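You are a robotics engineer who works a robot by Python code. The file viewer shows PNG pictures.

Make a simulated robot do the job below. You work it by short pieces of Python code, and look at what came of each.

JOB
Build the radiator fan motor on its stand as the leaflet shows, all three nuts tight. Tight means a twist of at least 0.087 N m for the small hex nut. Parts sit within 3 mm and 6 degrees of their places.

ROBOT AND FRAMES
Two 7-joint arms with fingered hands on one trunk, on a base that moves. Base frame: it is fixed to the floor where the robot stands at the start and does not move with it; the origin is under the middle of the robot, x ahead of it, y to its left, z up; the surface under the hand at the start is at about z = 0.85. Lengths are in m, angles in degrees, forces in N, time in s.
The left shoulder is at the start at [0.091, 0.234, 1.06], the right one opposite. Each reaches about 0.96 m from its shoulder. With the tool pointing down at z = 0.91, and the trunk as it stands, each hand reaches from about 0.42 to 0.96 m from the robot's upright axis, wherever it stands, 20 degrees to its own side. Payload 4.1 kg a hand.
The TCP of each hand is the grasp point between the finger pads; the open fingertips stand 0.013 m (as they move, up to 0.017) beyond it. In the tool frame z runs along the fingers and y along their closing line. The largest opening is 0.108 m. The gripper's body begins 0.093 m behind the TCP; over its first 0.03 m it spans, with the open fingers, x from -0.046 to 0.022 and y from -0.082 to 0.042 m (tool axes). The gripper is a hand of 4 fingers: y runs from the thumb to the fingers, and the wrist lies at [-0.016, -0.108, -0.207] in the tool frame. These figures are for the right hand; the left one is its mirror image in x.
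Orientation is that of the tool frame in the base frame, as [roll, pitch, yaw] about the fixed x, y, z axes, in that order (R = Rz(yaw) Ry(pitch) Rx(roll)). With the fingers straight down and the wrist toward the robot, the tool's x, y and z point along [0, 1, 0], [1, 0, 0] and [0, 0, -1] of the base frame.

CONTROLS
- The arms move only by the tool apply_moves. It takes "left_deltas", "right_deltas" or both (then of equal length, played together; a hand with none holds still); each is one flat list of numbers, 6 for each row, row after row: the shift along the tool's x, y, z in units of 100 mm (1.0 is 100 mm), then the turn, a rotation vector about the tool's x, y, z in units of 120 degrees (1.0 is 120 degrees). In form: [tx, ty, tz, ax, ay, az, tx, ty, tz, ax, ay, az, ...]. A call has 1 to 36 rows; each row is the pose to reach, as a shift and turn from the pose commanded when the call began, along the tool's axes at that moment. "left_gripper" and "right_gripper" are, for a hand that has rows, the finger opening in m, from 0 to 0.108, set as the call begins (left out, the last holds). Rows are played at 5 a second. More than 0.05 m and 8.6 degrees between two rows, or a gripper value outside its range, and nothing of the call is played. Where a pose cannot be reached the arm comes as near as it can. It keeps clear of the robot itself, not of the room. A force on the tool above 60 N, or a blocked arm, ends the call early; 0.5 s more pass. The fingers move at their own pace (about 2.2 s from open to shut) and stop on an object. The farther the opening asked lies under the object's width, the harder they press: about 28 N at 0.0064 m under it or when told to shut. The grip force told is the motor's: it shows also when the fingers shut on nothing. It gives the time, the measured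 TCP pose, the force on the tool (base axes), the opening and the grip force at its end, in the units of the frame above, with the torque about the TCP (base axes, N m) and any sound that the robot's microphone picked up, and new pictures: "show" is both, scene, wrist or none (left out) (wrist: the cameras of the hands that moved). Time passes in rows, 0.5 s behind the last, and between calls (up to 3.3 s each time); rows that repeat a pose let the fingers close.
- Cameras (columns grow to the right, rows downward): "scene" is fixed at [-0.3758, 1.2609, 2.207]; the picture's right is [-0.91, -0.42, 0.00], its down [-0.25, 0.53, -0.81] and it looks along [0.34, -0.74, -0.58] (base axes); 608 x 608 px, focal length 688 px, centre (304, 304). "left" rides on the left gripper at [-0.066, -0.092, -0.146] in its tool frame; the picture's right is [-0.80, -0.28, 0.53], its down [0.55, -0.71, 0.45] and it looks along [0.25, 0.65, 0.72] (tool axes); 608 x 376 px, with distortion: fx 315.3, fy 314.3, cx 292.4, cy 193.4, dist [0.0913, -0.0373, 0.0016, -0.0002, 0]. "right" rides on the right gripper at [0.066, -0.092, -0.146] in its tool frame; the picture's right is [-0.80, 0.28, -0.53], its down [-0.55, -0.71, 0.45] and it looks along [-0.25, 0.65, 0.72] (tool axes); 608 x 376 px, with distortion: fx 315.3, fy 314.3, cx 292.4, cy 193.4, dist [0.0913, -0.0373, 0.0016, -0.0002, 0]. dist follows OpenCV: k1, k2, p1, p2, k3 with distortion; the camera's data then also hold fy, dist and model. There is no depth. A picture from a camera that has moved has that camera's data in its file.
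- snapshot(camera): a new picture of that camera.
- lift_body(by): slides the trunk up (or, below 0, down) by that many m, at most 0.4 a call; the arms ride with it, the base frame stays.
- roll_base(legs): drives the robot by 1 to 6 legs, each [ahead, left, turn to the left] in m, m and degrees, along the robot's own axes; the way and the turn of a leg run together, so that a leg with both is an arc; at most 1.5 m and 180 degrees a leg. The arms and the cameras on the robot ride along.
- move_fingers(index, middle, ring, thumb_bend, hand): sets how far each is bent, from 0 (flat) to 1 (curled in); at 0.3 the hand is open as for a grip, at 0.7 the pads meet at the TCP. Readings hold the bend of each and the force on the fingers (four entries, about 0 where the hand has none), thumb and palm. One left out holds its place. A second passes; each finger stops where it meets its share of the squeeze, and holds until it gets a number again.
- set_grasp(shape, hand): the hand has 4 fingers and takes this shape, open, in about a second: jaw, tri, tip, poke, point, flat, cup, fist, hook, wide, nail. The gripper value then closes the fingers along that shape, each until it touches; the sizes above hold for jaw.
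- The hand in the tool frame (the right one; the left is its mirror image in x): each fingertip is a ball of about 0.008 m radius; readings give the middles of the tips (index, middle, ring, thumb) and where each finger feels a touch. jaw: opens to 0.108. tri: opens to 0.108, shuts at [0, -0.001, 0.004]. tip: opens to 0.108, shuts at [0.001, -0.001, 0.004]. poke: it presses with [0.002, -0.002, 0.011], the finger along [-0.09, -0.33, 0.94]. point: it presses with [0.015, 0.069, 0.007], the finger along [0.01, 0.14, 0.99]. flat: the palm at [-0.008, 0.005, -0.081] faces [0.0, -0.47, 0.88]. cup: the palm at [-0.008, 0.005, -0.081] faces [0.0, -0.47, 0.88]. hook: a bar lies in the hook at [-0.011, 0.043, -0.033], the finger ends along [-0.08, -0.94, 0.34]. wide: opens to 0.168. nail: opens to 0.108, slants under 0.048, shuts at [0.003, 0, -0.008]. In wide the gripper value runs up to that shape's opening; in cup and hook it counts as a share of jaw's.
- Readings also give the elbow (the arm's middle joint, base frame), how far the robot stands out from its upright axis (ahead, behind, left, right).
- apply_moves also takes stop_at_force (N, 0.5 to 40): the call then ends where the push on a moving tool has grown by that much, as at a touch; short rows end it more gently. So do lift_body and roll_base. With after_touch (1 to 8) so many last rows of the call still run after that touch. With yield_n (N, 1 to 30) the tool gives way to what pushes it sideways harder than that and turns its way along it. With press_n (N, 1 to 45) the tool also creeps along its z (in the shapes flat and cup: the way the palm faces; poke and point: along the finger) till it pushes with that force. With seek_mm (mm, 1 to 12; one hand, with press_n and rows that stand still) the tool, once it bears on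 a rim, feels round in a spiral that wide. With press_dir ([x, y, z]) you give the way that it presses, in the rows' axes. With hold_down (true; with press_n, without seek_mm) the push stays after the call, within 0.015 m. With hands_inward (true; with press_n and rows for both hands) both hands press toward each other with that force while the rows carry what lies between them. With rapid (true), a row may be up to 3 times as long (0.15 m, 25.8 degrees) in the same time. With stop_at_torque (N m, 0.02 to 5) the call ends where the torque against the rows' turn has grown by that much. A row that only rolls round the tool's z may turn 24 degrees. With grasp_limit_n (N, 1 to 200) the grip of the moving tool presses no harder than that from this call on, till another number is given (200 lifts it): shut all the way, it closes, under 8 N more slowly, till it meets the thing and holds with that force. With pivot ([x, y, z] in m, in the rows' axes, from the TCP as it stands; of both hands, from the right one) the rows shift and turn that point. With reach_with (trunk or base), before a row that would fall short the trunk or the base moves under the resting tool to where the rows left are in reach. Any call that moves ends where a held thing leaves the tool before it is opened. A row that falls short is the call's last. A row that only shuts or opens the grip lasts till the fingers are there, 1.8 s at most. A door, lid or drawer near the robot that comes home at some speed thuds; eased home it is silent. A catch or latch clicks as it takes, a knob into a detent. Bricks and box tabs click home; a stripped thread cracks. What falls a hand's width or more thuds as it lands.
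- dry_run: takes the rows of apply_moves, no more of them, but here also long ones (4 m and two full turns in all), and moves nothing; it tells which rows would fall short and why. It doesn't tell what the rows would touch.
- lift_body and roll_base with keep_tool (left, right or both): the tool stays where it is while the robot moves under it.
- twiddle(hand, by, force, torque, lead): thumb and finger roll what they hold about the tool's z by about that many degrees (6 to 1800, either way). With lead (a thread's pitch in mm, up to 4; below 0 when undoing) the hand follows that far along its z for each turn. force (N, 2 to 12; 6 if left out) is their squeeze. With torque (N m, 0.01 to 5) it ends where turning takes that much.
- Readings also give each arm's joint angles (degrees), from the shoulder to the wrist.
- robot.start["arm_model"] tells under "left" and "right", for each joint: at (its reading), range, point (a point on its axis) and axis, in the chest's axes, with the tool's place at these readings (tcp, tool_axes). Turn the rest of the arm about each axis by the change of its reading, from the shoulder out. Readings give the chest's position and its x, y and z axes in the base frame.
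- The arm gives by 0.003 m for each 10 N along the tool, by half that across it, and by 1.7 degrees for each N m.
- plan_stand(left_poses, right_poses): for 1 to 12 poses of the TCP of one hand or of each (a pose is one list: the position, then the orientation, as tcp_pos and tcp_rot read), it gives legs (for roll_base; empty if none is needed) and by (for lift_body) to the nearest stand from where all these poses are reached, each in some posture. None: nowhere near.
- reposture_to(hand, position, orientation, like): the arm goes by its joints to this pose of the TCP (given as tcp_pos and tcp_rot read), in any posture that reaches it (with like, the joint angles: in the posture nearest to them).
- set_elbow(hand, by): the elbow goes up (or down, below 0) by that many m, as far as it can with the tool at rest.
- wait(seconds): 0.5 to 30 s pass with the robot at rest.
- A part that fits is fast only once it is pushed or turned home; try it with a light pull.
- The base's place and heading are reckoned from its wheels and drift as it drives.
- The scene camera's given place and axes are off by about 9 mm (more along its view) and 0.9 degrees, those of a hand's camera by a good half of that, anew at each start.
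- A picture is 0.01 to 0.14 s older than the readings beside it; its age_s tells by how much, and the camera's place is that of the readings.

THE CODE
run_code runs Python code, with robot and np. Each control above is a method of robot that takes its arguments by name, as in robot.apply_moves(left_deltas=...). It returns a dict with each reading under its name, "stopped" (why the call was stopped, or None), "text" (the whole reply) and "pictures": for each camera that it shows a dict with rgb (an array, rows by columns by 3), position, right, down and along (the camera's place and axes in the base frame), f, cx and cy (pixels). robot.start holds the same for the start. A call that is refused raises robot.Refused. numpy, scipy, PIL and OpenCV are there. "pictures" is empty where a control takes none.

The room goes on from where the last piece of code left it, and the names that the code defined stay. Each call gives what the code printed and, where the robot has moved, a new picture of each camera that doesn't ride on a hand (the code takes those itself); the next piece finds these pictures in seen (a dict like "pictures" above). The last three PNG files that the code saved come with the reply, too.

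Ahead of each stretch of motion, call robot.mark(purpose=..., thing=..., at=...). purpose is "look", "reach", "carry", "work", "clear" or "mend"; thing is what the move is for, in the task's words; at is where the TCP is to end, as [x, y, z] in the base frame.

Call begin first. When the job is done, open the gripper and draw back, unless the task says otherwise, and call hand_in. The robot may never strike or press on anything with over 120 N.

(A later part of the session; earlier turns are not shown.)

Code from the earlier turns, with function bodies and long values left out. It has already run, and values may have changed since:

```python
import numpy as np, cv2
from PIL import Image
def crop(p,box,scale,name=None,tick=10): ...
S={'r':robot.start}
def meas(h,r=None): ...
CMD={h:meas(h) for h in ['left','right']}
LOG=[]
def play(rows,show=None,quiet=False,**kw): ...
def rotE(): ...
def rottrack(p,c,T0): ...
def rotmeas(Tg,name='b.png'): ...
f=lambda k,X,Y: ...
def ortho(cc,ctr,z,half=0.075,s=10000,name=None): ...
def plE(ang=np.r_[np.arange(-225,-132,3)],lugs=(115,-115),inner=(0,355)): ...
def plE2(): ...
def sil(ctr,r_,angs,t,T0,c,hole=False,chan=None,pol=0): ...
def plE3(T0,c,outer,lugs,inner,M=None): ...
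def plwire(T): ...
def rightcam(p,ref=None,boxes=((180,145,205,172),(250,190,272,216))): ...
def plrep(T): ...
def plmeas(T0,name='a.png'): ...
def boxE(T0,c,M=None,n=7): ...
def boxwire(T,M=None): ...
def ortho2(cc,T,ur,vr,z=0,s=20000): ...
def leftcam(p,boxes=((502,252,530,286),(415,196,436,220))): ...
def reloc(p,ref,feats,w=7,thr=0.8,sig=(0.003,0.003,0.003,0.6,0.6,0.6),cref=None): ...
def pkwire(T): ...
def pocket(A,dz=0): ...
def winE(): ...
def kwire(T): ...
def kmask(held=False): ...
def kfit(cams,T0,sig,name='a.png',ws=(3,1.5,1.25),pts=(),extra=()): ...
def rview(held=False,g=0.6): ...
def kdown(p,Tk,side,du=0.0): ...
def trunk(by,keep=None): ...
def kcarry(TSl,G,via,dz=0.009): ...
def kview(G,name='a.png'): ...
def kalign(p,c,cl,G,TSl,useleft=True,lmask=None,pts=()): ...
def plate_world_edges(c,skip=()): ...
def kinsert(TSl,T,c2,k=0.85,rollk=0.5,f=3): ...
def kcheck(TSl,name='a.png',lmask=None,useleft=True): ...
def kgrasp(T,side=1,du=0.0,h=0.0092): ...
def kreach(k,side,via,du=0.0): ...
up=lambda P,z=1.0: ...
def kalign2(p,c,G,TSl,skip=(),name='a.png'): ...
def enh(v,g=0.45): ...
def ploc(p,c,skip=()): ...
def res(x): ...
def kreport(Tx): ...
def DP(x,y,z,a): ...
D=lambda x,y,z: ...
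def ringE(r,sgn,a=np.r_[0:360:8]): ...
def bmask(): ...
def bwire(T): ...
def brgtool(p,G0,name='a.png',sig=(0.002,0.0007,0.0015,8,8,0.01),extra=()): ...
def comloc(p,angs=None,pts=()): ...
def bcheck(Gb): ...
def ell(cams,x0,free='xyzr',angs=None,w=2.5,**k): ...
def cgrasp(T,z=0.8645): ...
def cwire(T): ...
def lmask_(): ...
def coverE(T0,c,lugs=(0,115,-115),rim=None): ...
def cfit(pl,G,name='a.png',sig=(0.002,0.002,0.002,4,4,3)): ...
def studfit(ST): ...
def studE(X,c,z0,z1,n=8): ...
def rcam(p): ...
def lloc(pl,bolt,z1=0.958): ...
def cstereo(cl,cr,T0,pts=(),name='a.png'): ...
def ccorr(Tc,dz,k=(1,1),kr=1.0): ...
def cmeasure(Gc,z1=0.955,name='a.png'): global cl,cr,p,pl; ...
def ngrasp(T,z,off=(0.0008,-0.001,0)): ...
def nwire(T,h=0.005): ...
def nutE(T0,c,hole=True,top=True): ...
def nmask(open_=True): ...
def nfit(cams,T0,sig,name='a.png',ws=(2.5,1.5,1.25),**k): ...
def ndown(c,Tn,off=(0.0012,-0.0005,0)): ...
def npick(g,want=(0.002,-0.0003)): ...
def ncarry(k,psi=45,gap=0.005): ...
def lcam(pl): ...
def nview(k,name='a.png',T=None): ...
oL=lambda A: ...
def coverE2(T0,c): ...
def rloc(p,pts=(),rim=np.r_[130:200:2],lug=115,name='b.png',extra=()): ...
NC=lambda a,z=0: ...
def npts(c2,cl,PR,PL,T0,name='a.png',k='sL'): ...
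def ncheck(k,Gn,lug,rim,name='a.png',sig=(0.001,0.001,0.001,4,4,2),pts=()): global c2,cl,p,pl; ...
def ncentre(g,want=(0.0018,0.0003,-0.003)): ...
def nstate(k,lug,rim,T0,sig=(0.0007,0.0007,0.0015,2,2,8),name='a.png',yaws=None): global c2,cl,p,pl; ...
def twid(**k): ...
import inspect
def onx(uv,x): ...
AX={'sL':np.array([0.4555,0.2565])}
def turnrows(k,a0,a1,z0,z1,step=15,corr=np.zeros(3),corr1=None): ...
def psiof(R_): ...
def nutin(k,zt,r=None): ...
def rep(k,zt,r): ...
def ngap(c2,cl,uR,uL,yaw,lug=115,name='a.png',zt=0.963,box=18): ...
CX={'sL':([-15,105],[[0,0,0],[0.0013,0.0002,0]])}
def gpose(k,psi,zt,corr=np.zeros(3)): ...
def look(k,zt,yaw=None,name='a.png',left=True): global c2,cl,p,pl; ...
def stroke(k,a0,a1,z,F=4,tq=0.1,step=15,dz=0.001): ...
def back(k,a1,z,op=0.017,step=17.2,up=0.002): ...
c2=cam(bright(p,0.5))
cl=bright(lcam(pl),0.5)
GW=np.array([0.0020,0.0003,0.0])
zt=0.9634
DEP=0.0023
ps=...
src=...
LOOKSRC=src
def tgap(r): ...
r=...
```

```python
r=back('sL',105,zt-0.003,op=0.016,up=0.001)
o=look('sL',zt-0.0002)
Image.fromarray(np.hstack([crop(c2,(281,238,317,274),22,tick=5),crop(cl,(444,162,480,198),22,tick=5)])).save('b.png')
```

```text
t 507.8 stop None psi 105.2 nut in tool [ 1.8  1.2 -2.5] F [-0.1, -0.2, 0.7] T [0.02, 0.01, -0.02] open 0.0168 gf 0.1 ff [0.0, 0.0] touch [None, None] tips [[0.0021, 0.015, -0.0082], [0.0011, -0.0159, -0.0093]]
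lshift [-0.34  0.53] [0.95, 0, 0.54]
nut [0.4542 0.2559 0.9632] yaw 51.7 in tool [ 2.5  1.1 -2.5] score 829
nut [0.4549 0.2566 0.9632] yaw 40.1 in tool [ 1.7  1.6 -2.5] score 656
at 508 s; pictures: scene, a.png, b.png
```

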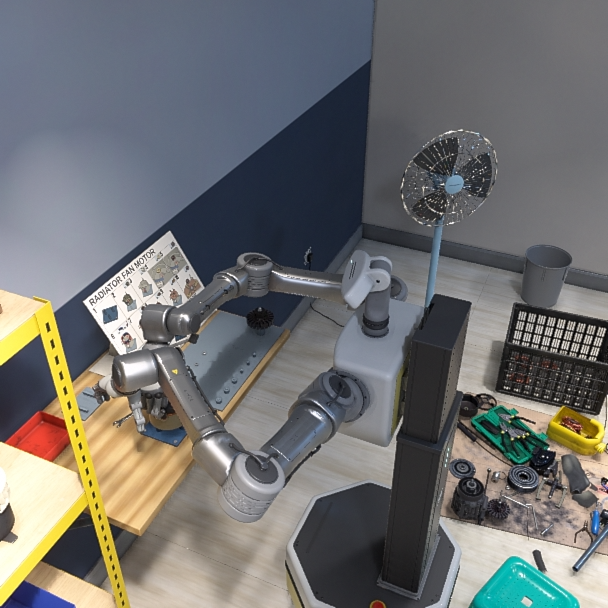

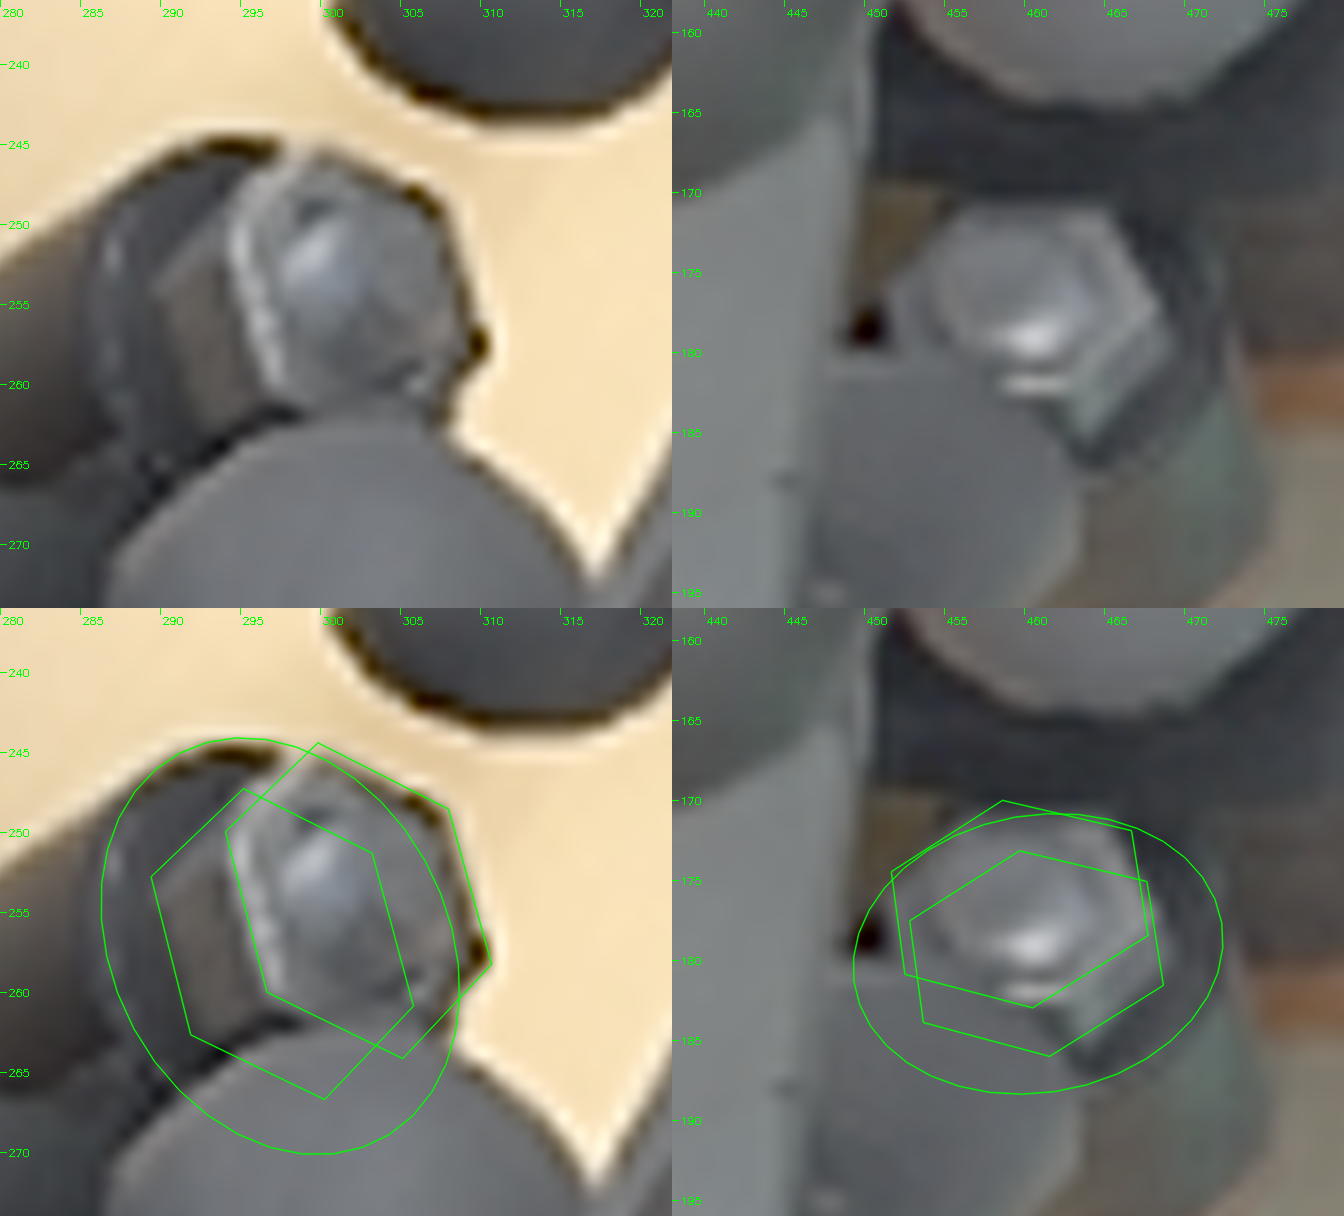

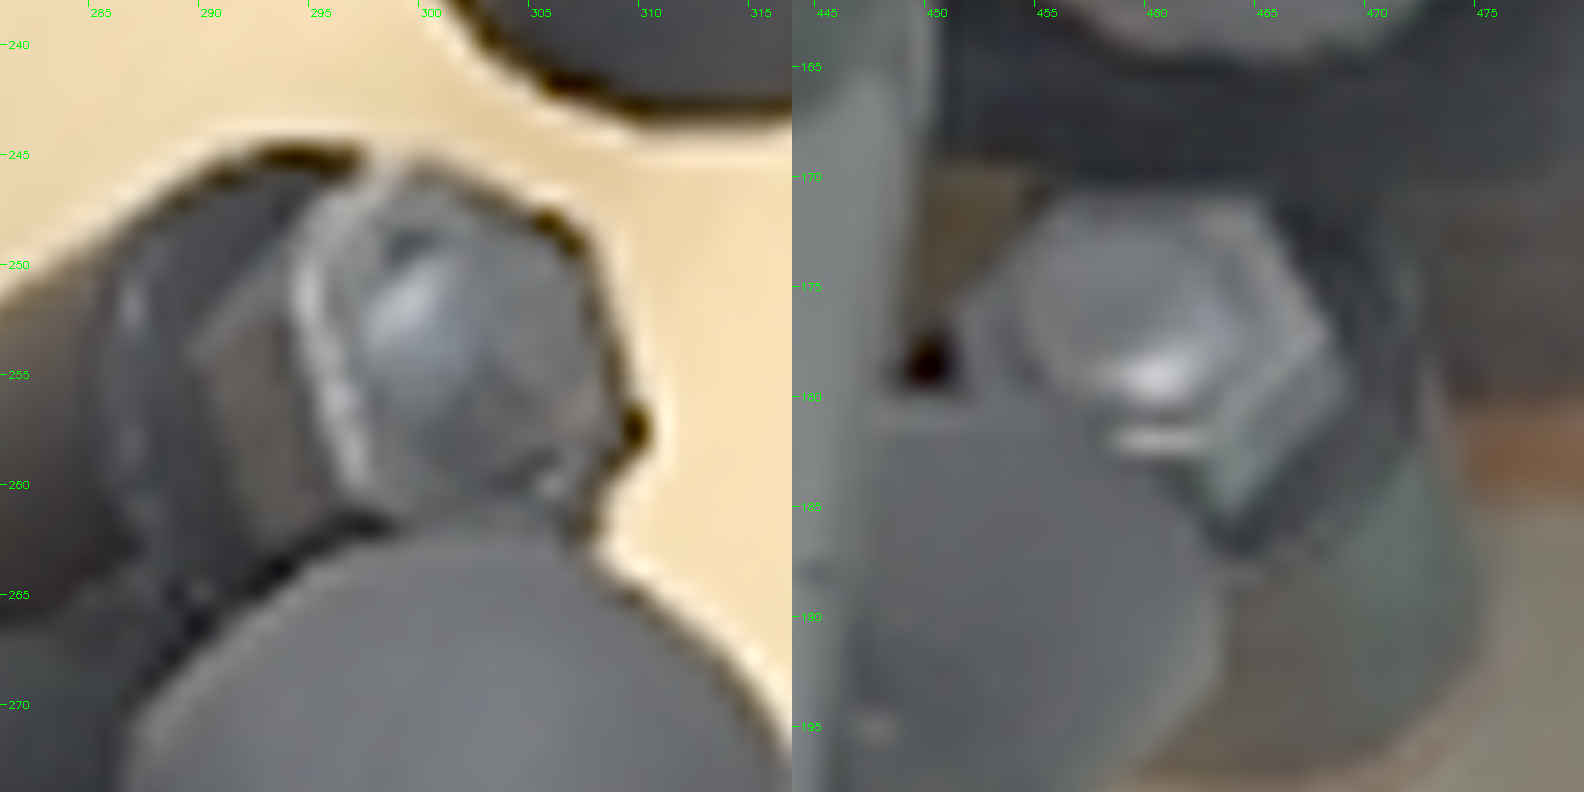

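```python
zt=0.9629; AX['sL']=np.array([0.4547,0.2563])
P1=gpose('sL',105,zt-0.0036); P2=gpose('sL',105,zt-0.0048)
r=play({'right':[P1,P1,P2,P2]},quiet=True,right_gripper=0.0,grasp_limit_n=10); rep('sL',zt,r); print(tgap(r))
if tgap(r)>17.5:
    r=play({'right':turnrows('sL',105,45,zt-0.0048,zt-0.0052,step=8.5)},quiet=True,stop_at_torque=0.12); rep('sL',zt-0.0002,r); print(tgap(r))
```

```text
t 509.1 stop None psi 105.0 nut in tool [ 3.6  1.2 -2.1] F [1.3, -0.4, 4.9] T [0.04, 0.04, 0.03] open 0.0003 gf 9.4 ff [8.5, 6.6] touch [[0.0022, 0.0042, -0.0002], [0.0053, -0.0038, -0.0014]] tips [[0.0039, 0.0064, -0.0081], [0.0021, -0.0089, -0.0086]]
15.3
at 509 s; pictures: scene
```

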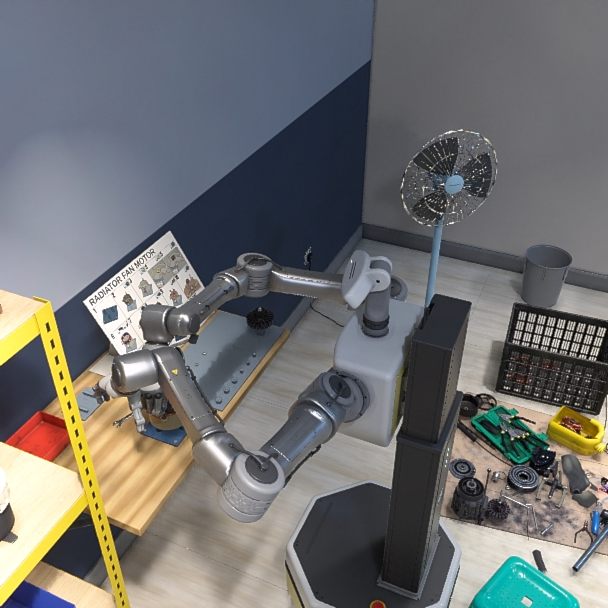

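```python
for a0,a1 in ((105,75),(75,45)):
    r=play({'right':turnrows('sL',a0,a1,zt-0.0055,zt-0.006,step=7.5)},quiet=True,stop_at_torque=0.09); rep('sL',zt,r); print(tgap(r))
    if r['stopped']: break
```

```text
t 510.6 stop None psi 75.0 nut in tool [ 2.5  0.4 -3.5] F [0.6, -1.1, 4.5] T [0.01, 0.01, 0.02] open 0.0002 gf 9.6 ff [11.8, 10.7] touch [[0.0024, 0.0039, -0.0014], [0.0032, -0.006, -0.0015]] tips [[0.0029, 0.0058, -0.0085], [0.0021, -0.0089, -0.0086]]
14.7
t 512.1 stop None psi 45.1 nut in tool [ 2.1 -0.4 -3.8] F [-1.0, -2.8, 5.7] T [0.01, -0.03, -0.02] open 0.0002 gf 9.8 ff [7.4, 11.3] touch [[0.0015, 0.0029, -0.0013], [0.0035, -0.0048, -0.0008]] tips [[0.0029, 0.0058, -0.0085], [0.0021, -0.0086, -0.0079]]
14.4
at 512 s; pictures: scene
```

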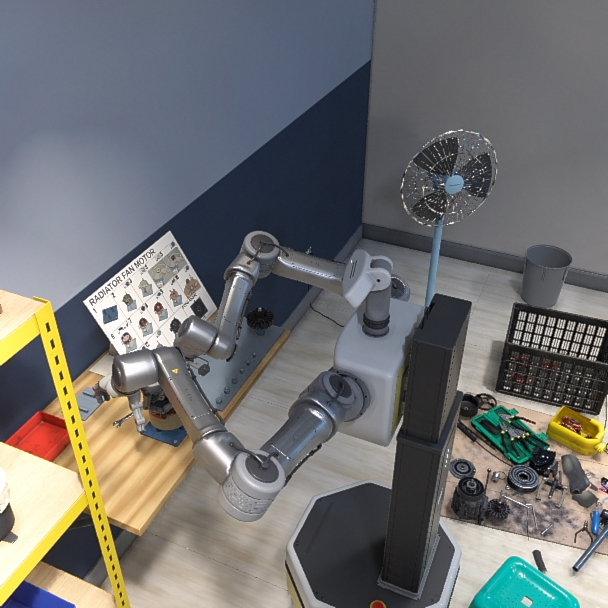

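```python
for a0,a1 in ((45,-15),):
    r=play({'right':turnrows('sL',a0,a1,zt-0.006,zt-0.0062,step=8.5)},quiet=True,stop_at_torque=0.09); rep('sL',zt,r); print(tgap(r))
```

```text
t 514.8 stop None psi -14.8 nut in tool [ 0.6 -1.  -3.9] F [-1.2, -2.6, 6.8] T [0.02, 0.01, 0.02] open 0.0002 gf 9.8 ff [7.6, 10.4] touch [[0.0013, 0.0014, -0.0014], [0.0013, -0.004, -0.0023]] tips [[0.0037, 0.0049, -0.0086], [0.0025, -0.0077, -0.0094]]
12.6
at 515 s; pictures: scene
```

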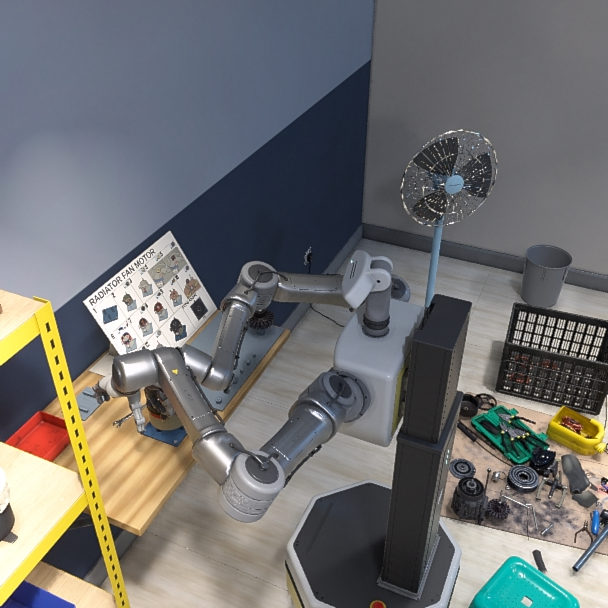

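```python
print(S['r']['time_s'], psiof(CMD['right'][1]), CMD['right'][0].round(4))
r=back('sL',105,zt-0.003,op=0.016,up=0.001)
o=look('sL',0.9626)
Image.fromarray(np.hstack([crop(c2,(281,238,317,274),22,tick=5),crop(cl,(444,162,480,198),22,tick=5)])).save('b.png')
```

```text
514.8 -15.0 [0.4538 0.2546 0.9567]
t 518.7 stop None psi 105.2 nut in tool [ 0.6  1.3 -3.2] F [-0.8, 0.6, 1.0] T [-0.02, 0.02, 0.0] open 0.0166 gf 0.1 ff [0.0, 0.1] touch [None, None] tips [[0.0023, 0.0141, -0.0065], [0.0013, -0.0167, -0.0092]]
lshift [0.01 0.37] [0.97, 0, 0.54]
nut [0.4532 0.2557 0.9626] yaw 28.1 in tool [ 2.3  1.7 -2.5] score 949
nut [0.4542 0.2567 0.9626] yaw 29.2 in tool [ 1.2  2.5 -2.5] score 667
at 519 s; pictures: scene, a.png, b.png
```

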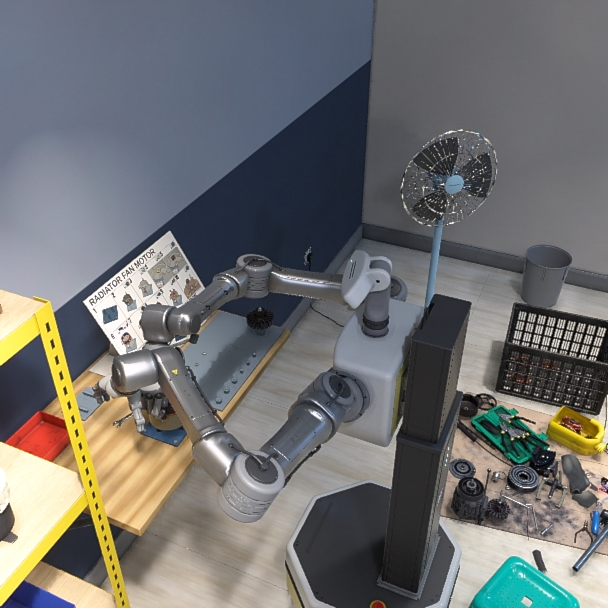

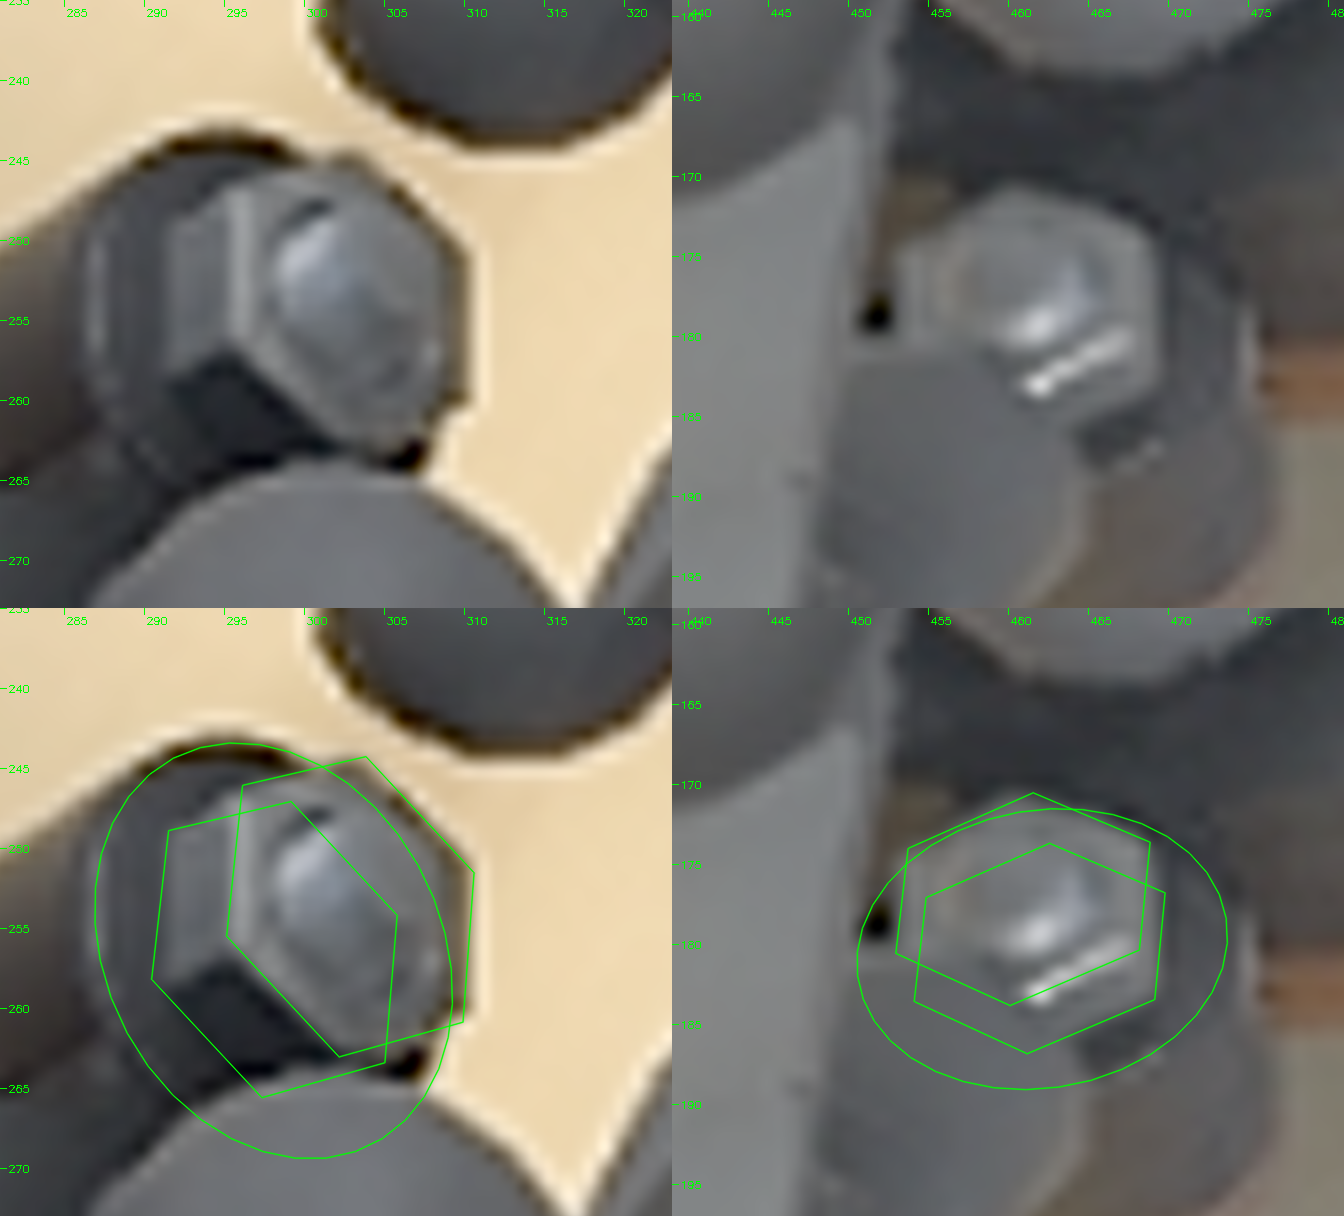

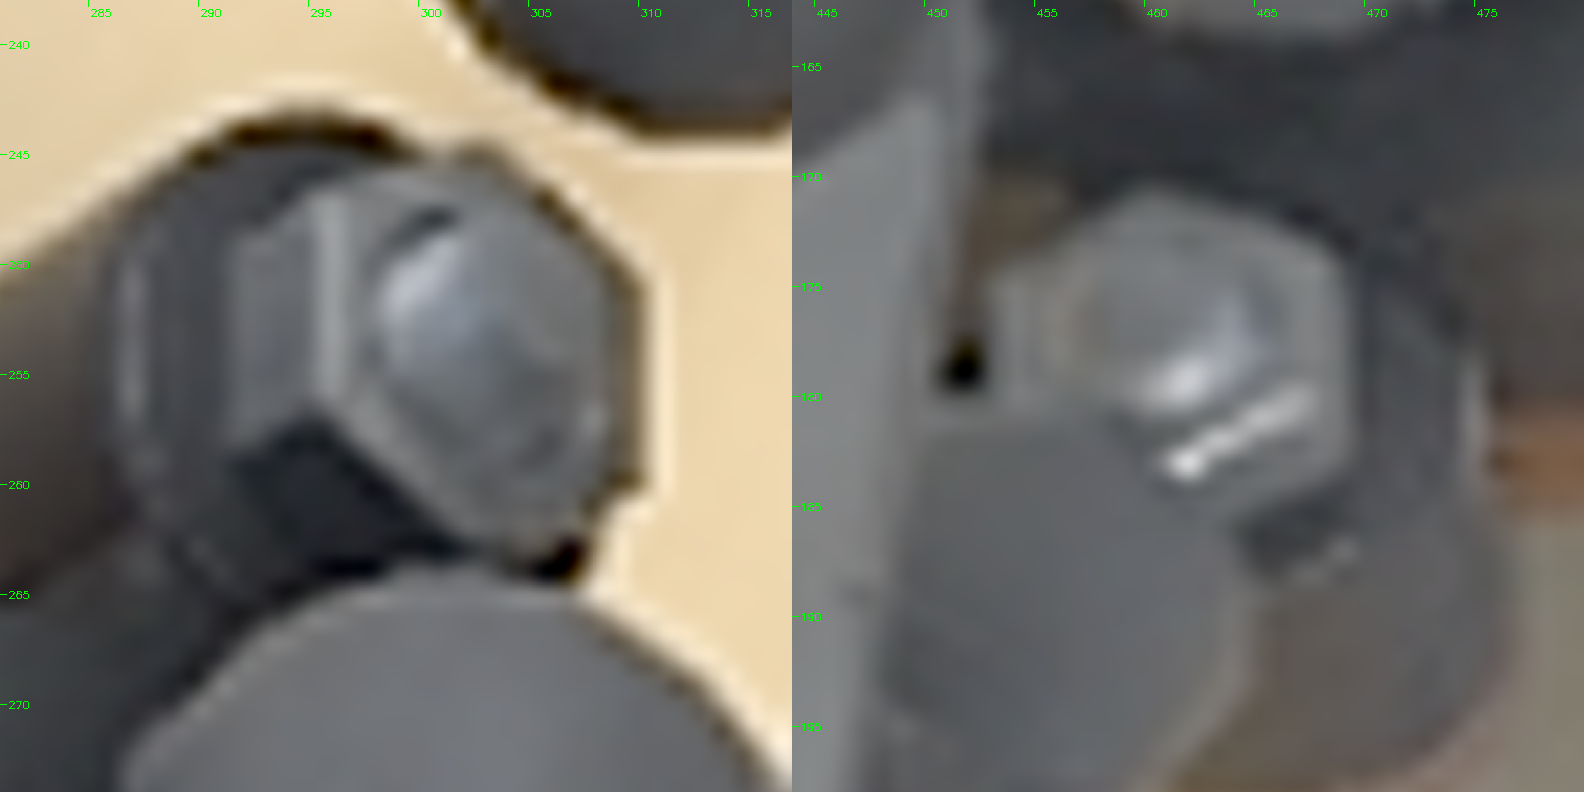

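```python
zt=0.9629; AX['sL']=np.array([0.4542,0.2564]); CX['sL']=([-15,105],[[0.0003,0,0],[0.0005,0.0005,0]])
P1=gpose('sL',102,zt-0.0035); P2=gpose('sL',97,zt-0.0037)
r=play({'right':[P1,P2,P2,P2,P2]},quiet=True,right_gripper=0.0,grasp_limit_n=3); rep('sL',zt,r); print(tgap(r))
if tgap(r)>17.5:
    r=play({'right':turnrows('sL',97,37,zt-0.0037,zt-0.0042,step=8.5)},quiet=True,stop_at_torque=0.04); rep('sL',zt,r); print(tgap(r))
```

```text
t 520.2 stop None psi 97.3 nut in tool [ 2.1  0.3 -3.5] F [0.1, -0.2, 1.8] T [0.04, 0.0, 0.01] open 0.0045 gf 3.3 ff [2.3, 2.6] touch [[0.0021, 0.0061, -0.0025], [0.0017, -0.0036, -0.0029]] tips [[0.0027, 0.0104, -0.0071], [0.002, -0.0095, -0.0091]]
19.900000000000002
t 522.5 stop None psi 37.3 nut in tool [ 0.9 -1.5 -3.5] F [0.7, -0.3, 2.2] T [0.01, -0.04, 0.03] open 0.0044 gf 3.1 ff [2.4, 3.4] touch [[0.0012, 0.0057, -0.0014], [0.0027, -0.0056, -0.0026]] tips [[0.0025, 0.0085, -0.0083], [0.002, -0.0095, -0.0091]]
18.000000000000004
at 523 s; pictures: scene
```

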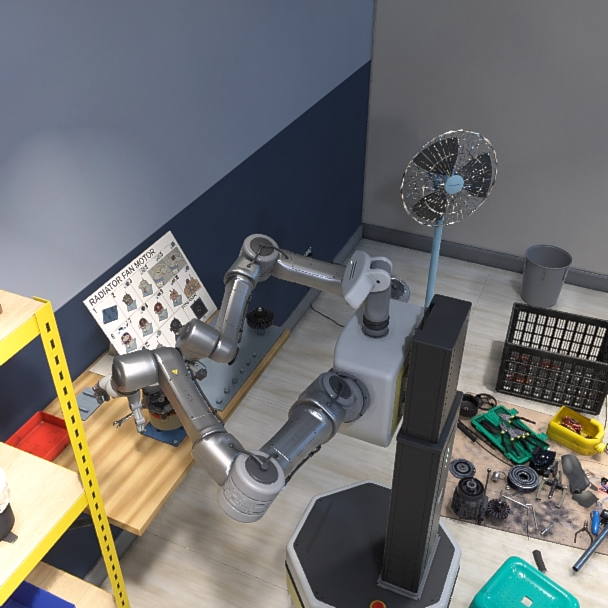

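```python
r=play({'right':turnrows('sL',37,-10,zt-0.0042,zt-0.0044,step=8.5)},quiet=True,stop_at_torque=0.04); rep('sL',zt,r); print(tgap(r))
a_end=psiof(meas('right',r)[1]); print('turned',97-a_end,'expected yaw',(28.5-(97-a_end))%60)
r=back('sL',105,zt-0.0035,op=0.016,up=0.001)
o=look('sL',0.9626)
Image.fromarray(np.hstack([crop(c2,(281,238,317,274),22,tick=5),crop(cl,(444,162,480,198),22,tick=5)])).save('b.png')
```

```text
t 524.7 stop None psi -9.9 nut in tool [ 0.4 -0.5 -2.1] F [-2.9, -1.0, 2.5] T [0.01, 0.01, 0.01] open 0.004 gf 3.2 ff [1.8, 4.1] touch [[0.0007, 0.0053, -0.0008], [0.0028, -0.0061, -0.0022]] tips [[0.0025, 0.0085, -0.0083], [0.0014, -0.0106, -0.0087]]
19.099999999999998
turned 106.9 expected yaw 41.599999999999994
t 528.0 stop None psi 105.3 nut in tool [ 2.3 -0.1 -4.2] F [0.1, -0.2, 0.4] T [0.03, -0.03, 0.01] open 0.0166 gf 0.2 ff [0.1, 0.0] touch [None, None] tips [[0.002, 0.016, -0.0067], [0.0011, -0.0154, -0.0094]]
lshift [-0.09  0.09] [1.0, 0, 0.54]
nut [0.454  0.2556 0.9626] yaw 58.2 in tool [ 2.7 -0.6 -4. ] score 691
nut [0.4542 0.2569 0.9626] yaw 1.4 in tool [ 2.3  0.6 -4. ] score 861
at 528 s; pictures: scene, a.png, b.png
```

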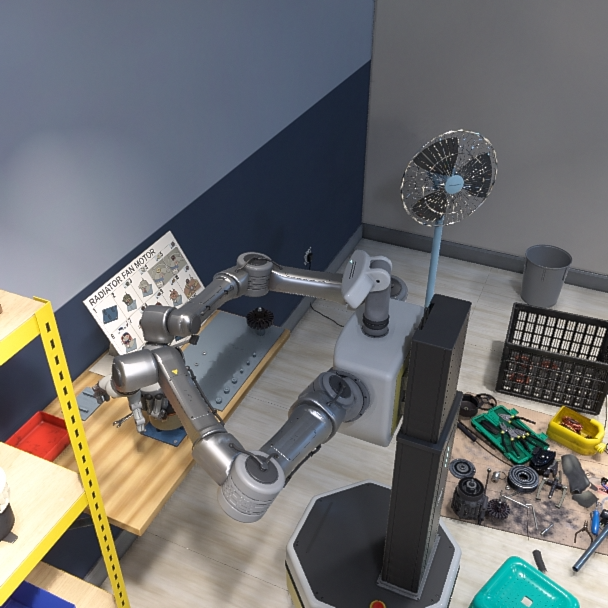

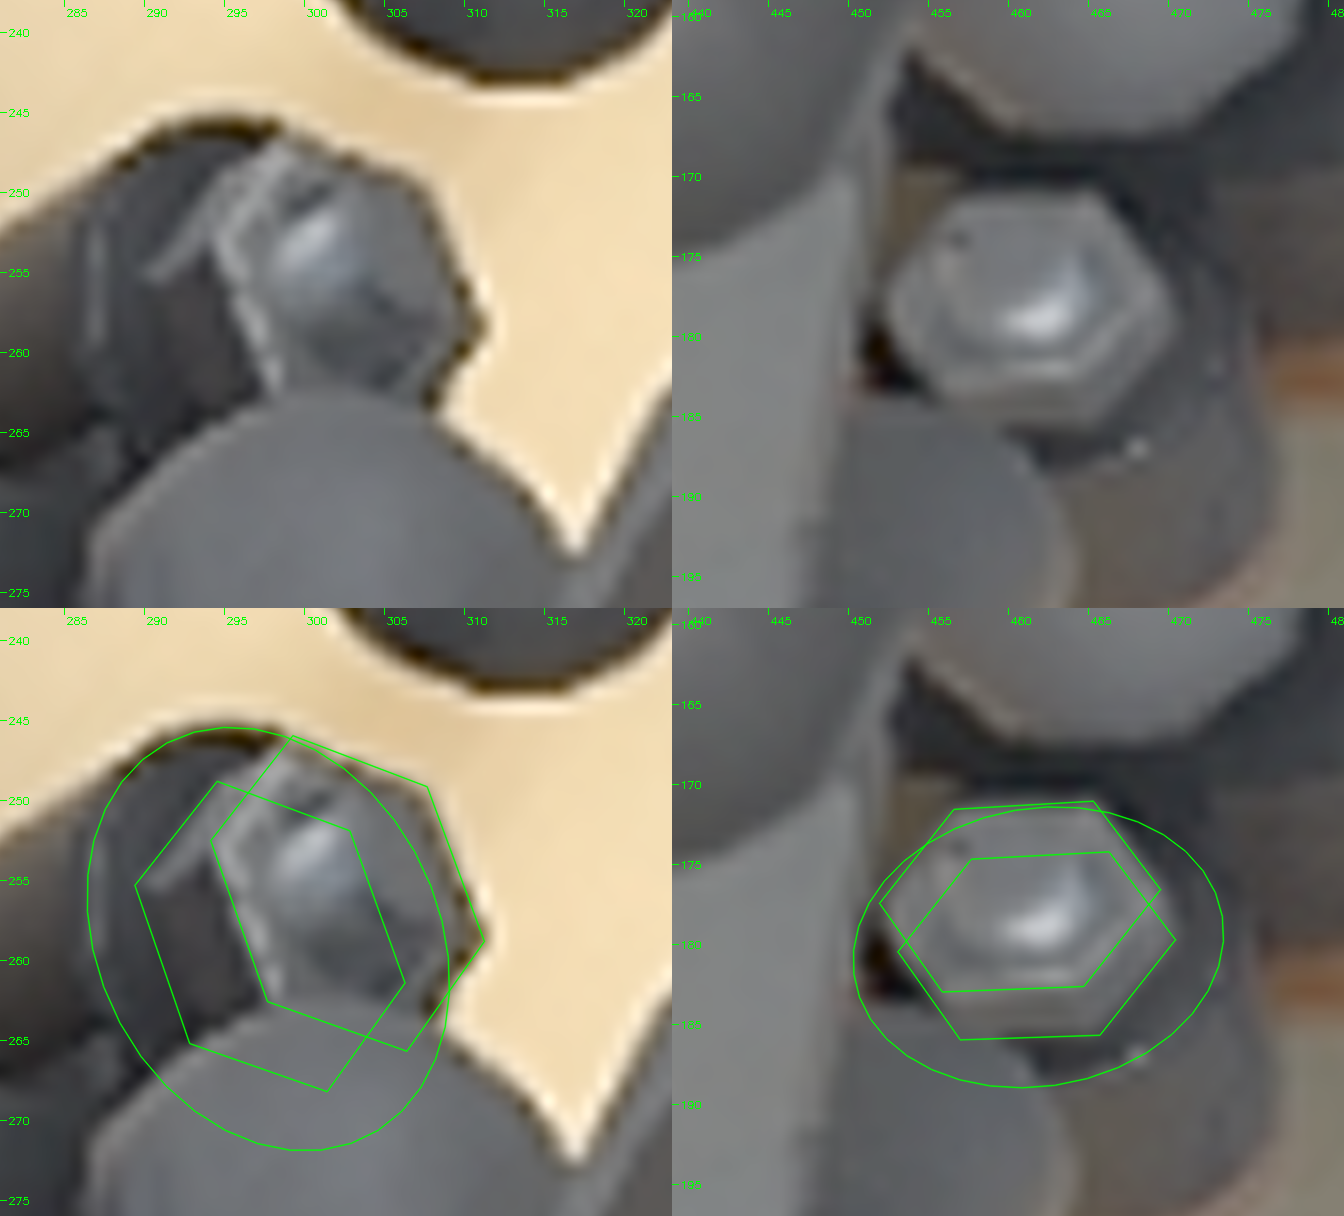

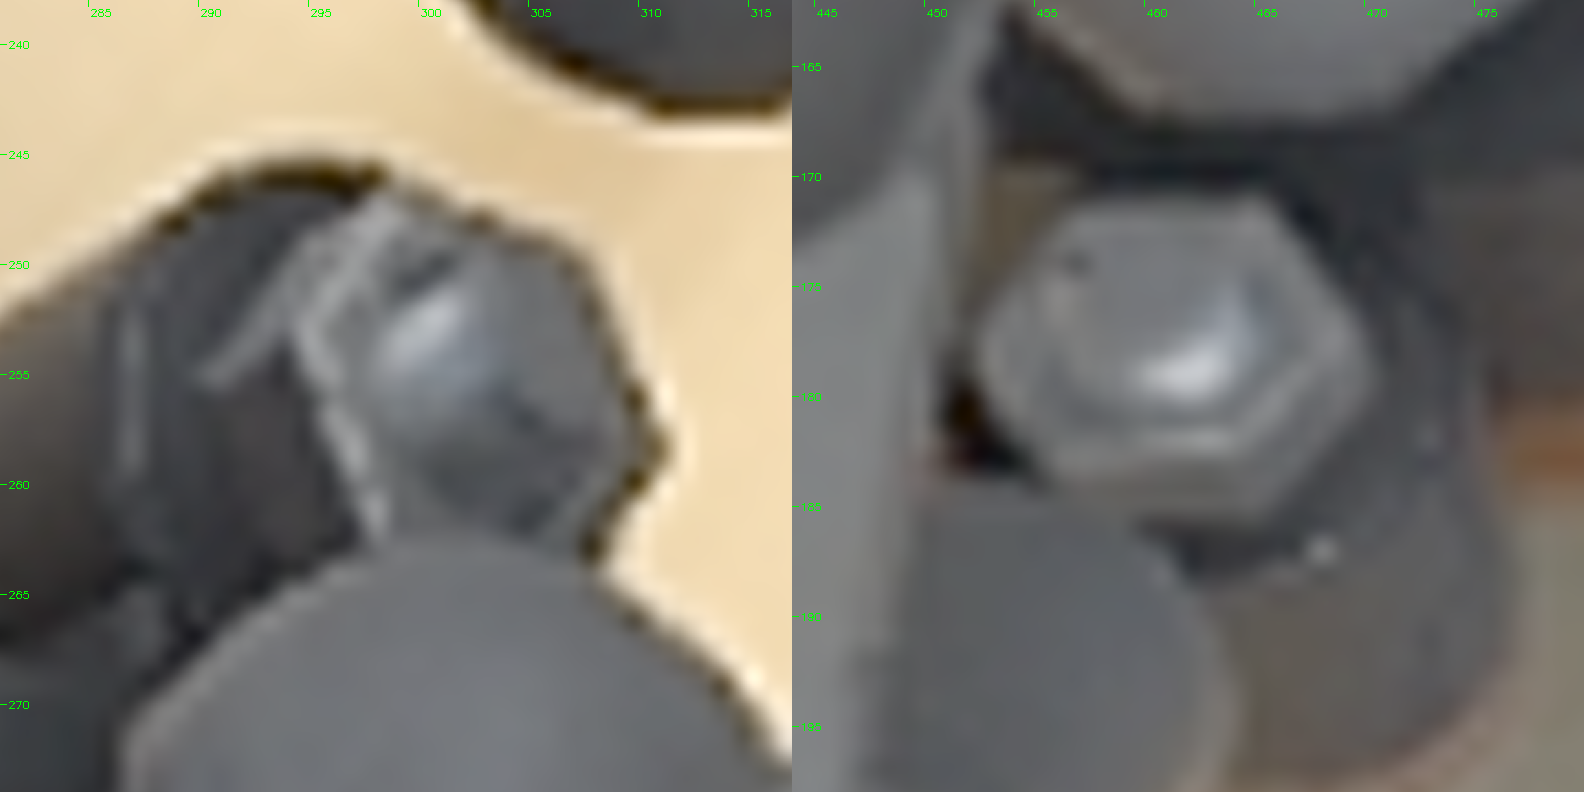

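```python
def lstroke(k,a0,a1,zt,F=3,tq=0.04,dep=0.0037,step=10):
    P1=gpose(k,a0,zt-dep+0.0002)
    ps=[P1]*4+turnrows(k,a0,a1,zt-dep,zt-dep-0.0007,step=step)
    r=play({'right':ps},quiet=True,right_gripper=0.0,grasp_limit_n=F,stop_at_torque=tq); rep(k,zt,r); print('   gap %.1f'%tgap(r)); return r
zt=0.9627
r=lstroke('sL',105,5,zt,F=3.5,tq=0.035)
if not r['stopped']:
    r=back('sL',105,zt-0.0035,op=0.016,up=0.001)
    o=look('sL',0.9625)
```

```text
t 531.9 stop None psi 4.9 nut in tool [ 3.1 -0.9 -1.8] F [-0.7, -1.0, 2.4] T [0.0, 0.04, 0.03] open 0.0027 gf 2.6 ff [3.2, 4.3] touch [[0.0017, 0.0052, 0.0], [0.002, -0.007, -0.0004]] tips [[0.0032, 0.0091, -0.0084], [0.0024, -0.0111, -0.0079]]
   gap 20.2
t 535.0 stop None psi 105.3 nut in tool [ 2.1  0.8 -3.6] F [-0.7, -0.4, -0.1] T [-0.01, 0.0, 0.02] open 0.0181 gf 0.0 ff [0.0, 0.0] touch [None, None] tips [[0.0021, 0.0161, -0.007], [0.0005, -0.0168, -0.0092]]
lshift [0.08 0.14] [0.99, 0, 0.52]
nut [0.4538 0.2558 0.9625] yaw 55.5 in tool [ 2.7  0.  -3.6] score 812
nut [0.4541 0.2567 0.9625] yaw 35.6 in tool [ 2.2  0.9 -3.6] score 834
at 535 s; pictures: scene, a.png
```

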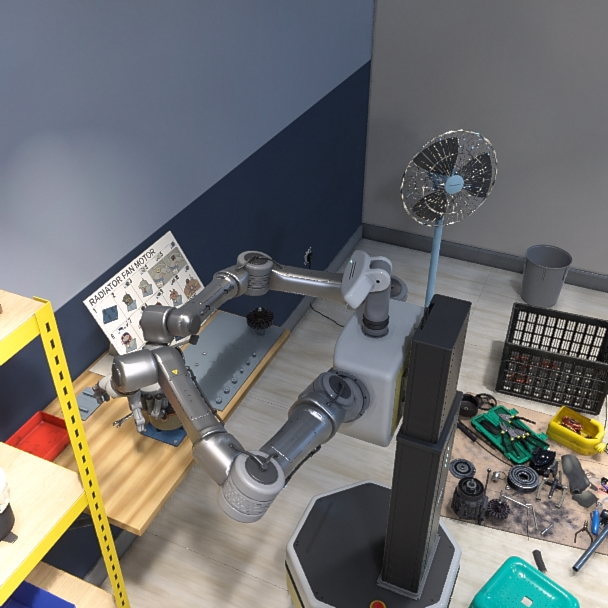

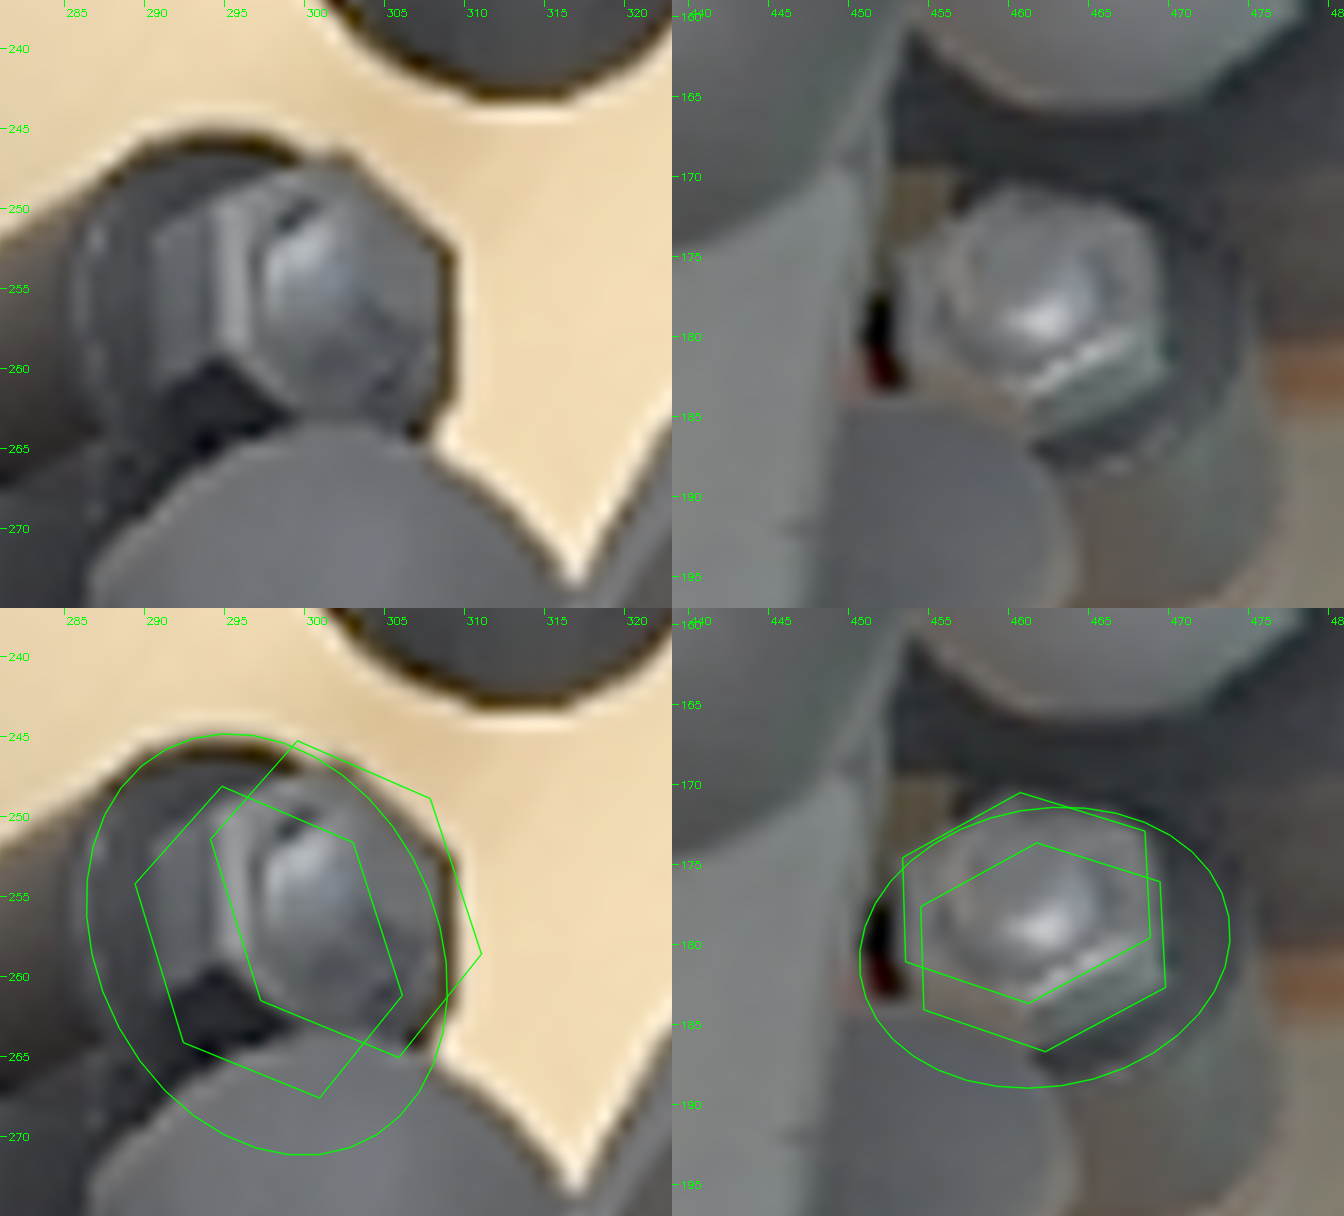

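```python
robot.mark(purpose='work',thing='first nut',at=[0.454,0.2565,0.9672])
ps=[gpose('sL',105,0.965),gpose('sL',101,0.974),gpose('sL',93,0.982),gpose('sL',85,0.987),gpose('sL',77,0.988)]
r=play({'right':ps},quiet=True)
r=robot.set_grasp(shape='tip',hand='right'); S['r']=r; LOG.append(r)
GWN=GW.copy(); GWT=np.array([0.0008,-0.0005,0.0]); GW=GWT; CX['sL']=([-15,105],[[0.0003,0,0],[0.0003,0,0]]); AX['sL']=np.array([0.4542,0.2564])
ps=[gpose('sL',a,z) for a,z in ((73,0.988),(67,0.9875),(60,0.987),(53,0.986),(46,0.984),(41,0.982),(37,0.979),(35,0.976),(34,0.9735),(34,0.9725))]
r=play({'right':ps},quiet=True,right_gripper=0.0145); rep('sL',0.9624,r)
LOOKN=look; exec(LOOKSRC.replace("((tips[0],(0,0.75,-0.66)),(tips[3],(0,-0.9,-0.3)))","((tips[0],(0,0.35,-0.93)),(tips[3],(0,-0.55,-0.83)))")); LOOKT=look
o=LOOKT('sL',0.9624,yaw=32)
```

```text
t 539.9 stop None psi 34.0 nut in tool [ 2.  -1.4  9.4] F [0.4, 0.5, 0.0] T [-0.01, 0.0, -0.02] open 0.0182 gf 0.0 ff [0.1, 0.1] touch [None, None] tips [[0.0011, 0.0129, 0.0036], [-0.0003, -0.0171, 0.0032]]
lshift [-0.    0.46] [0.96, 0.9, 0.92]
nut [0.4547 0.2558 0.9624] yaw 35.0 in tool [ 1.1 -1.1  9.8] score 687
nut [0.4541 0.2567 0.9624] yaw 34.8 in tool [ 2.2 -1.1  9.8] score 926
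at 540 s; pictures: scene, a.png
```

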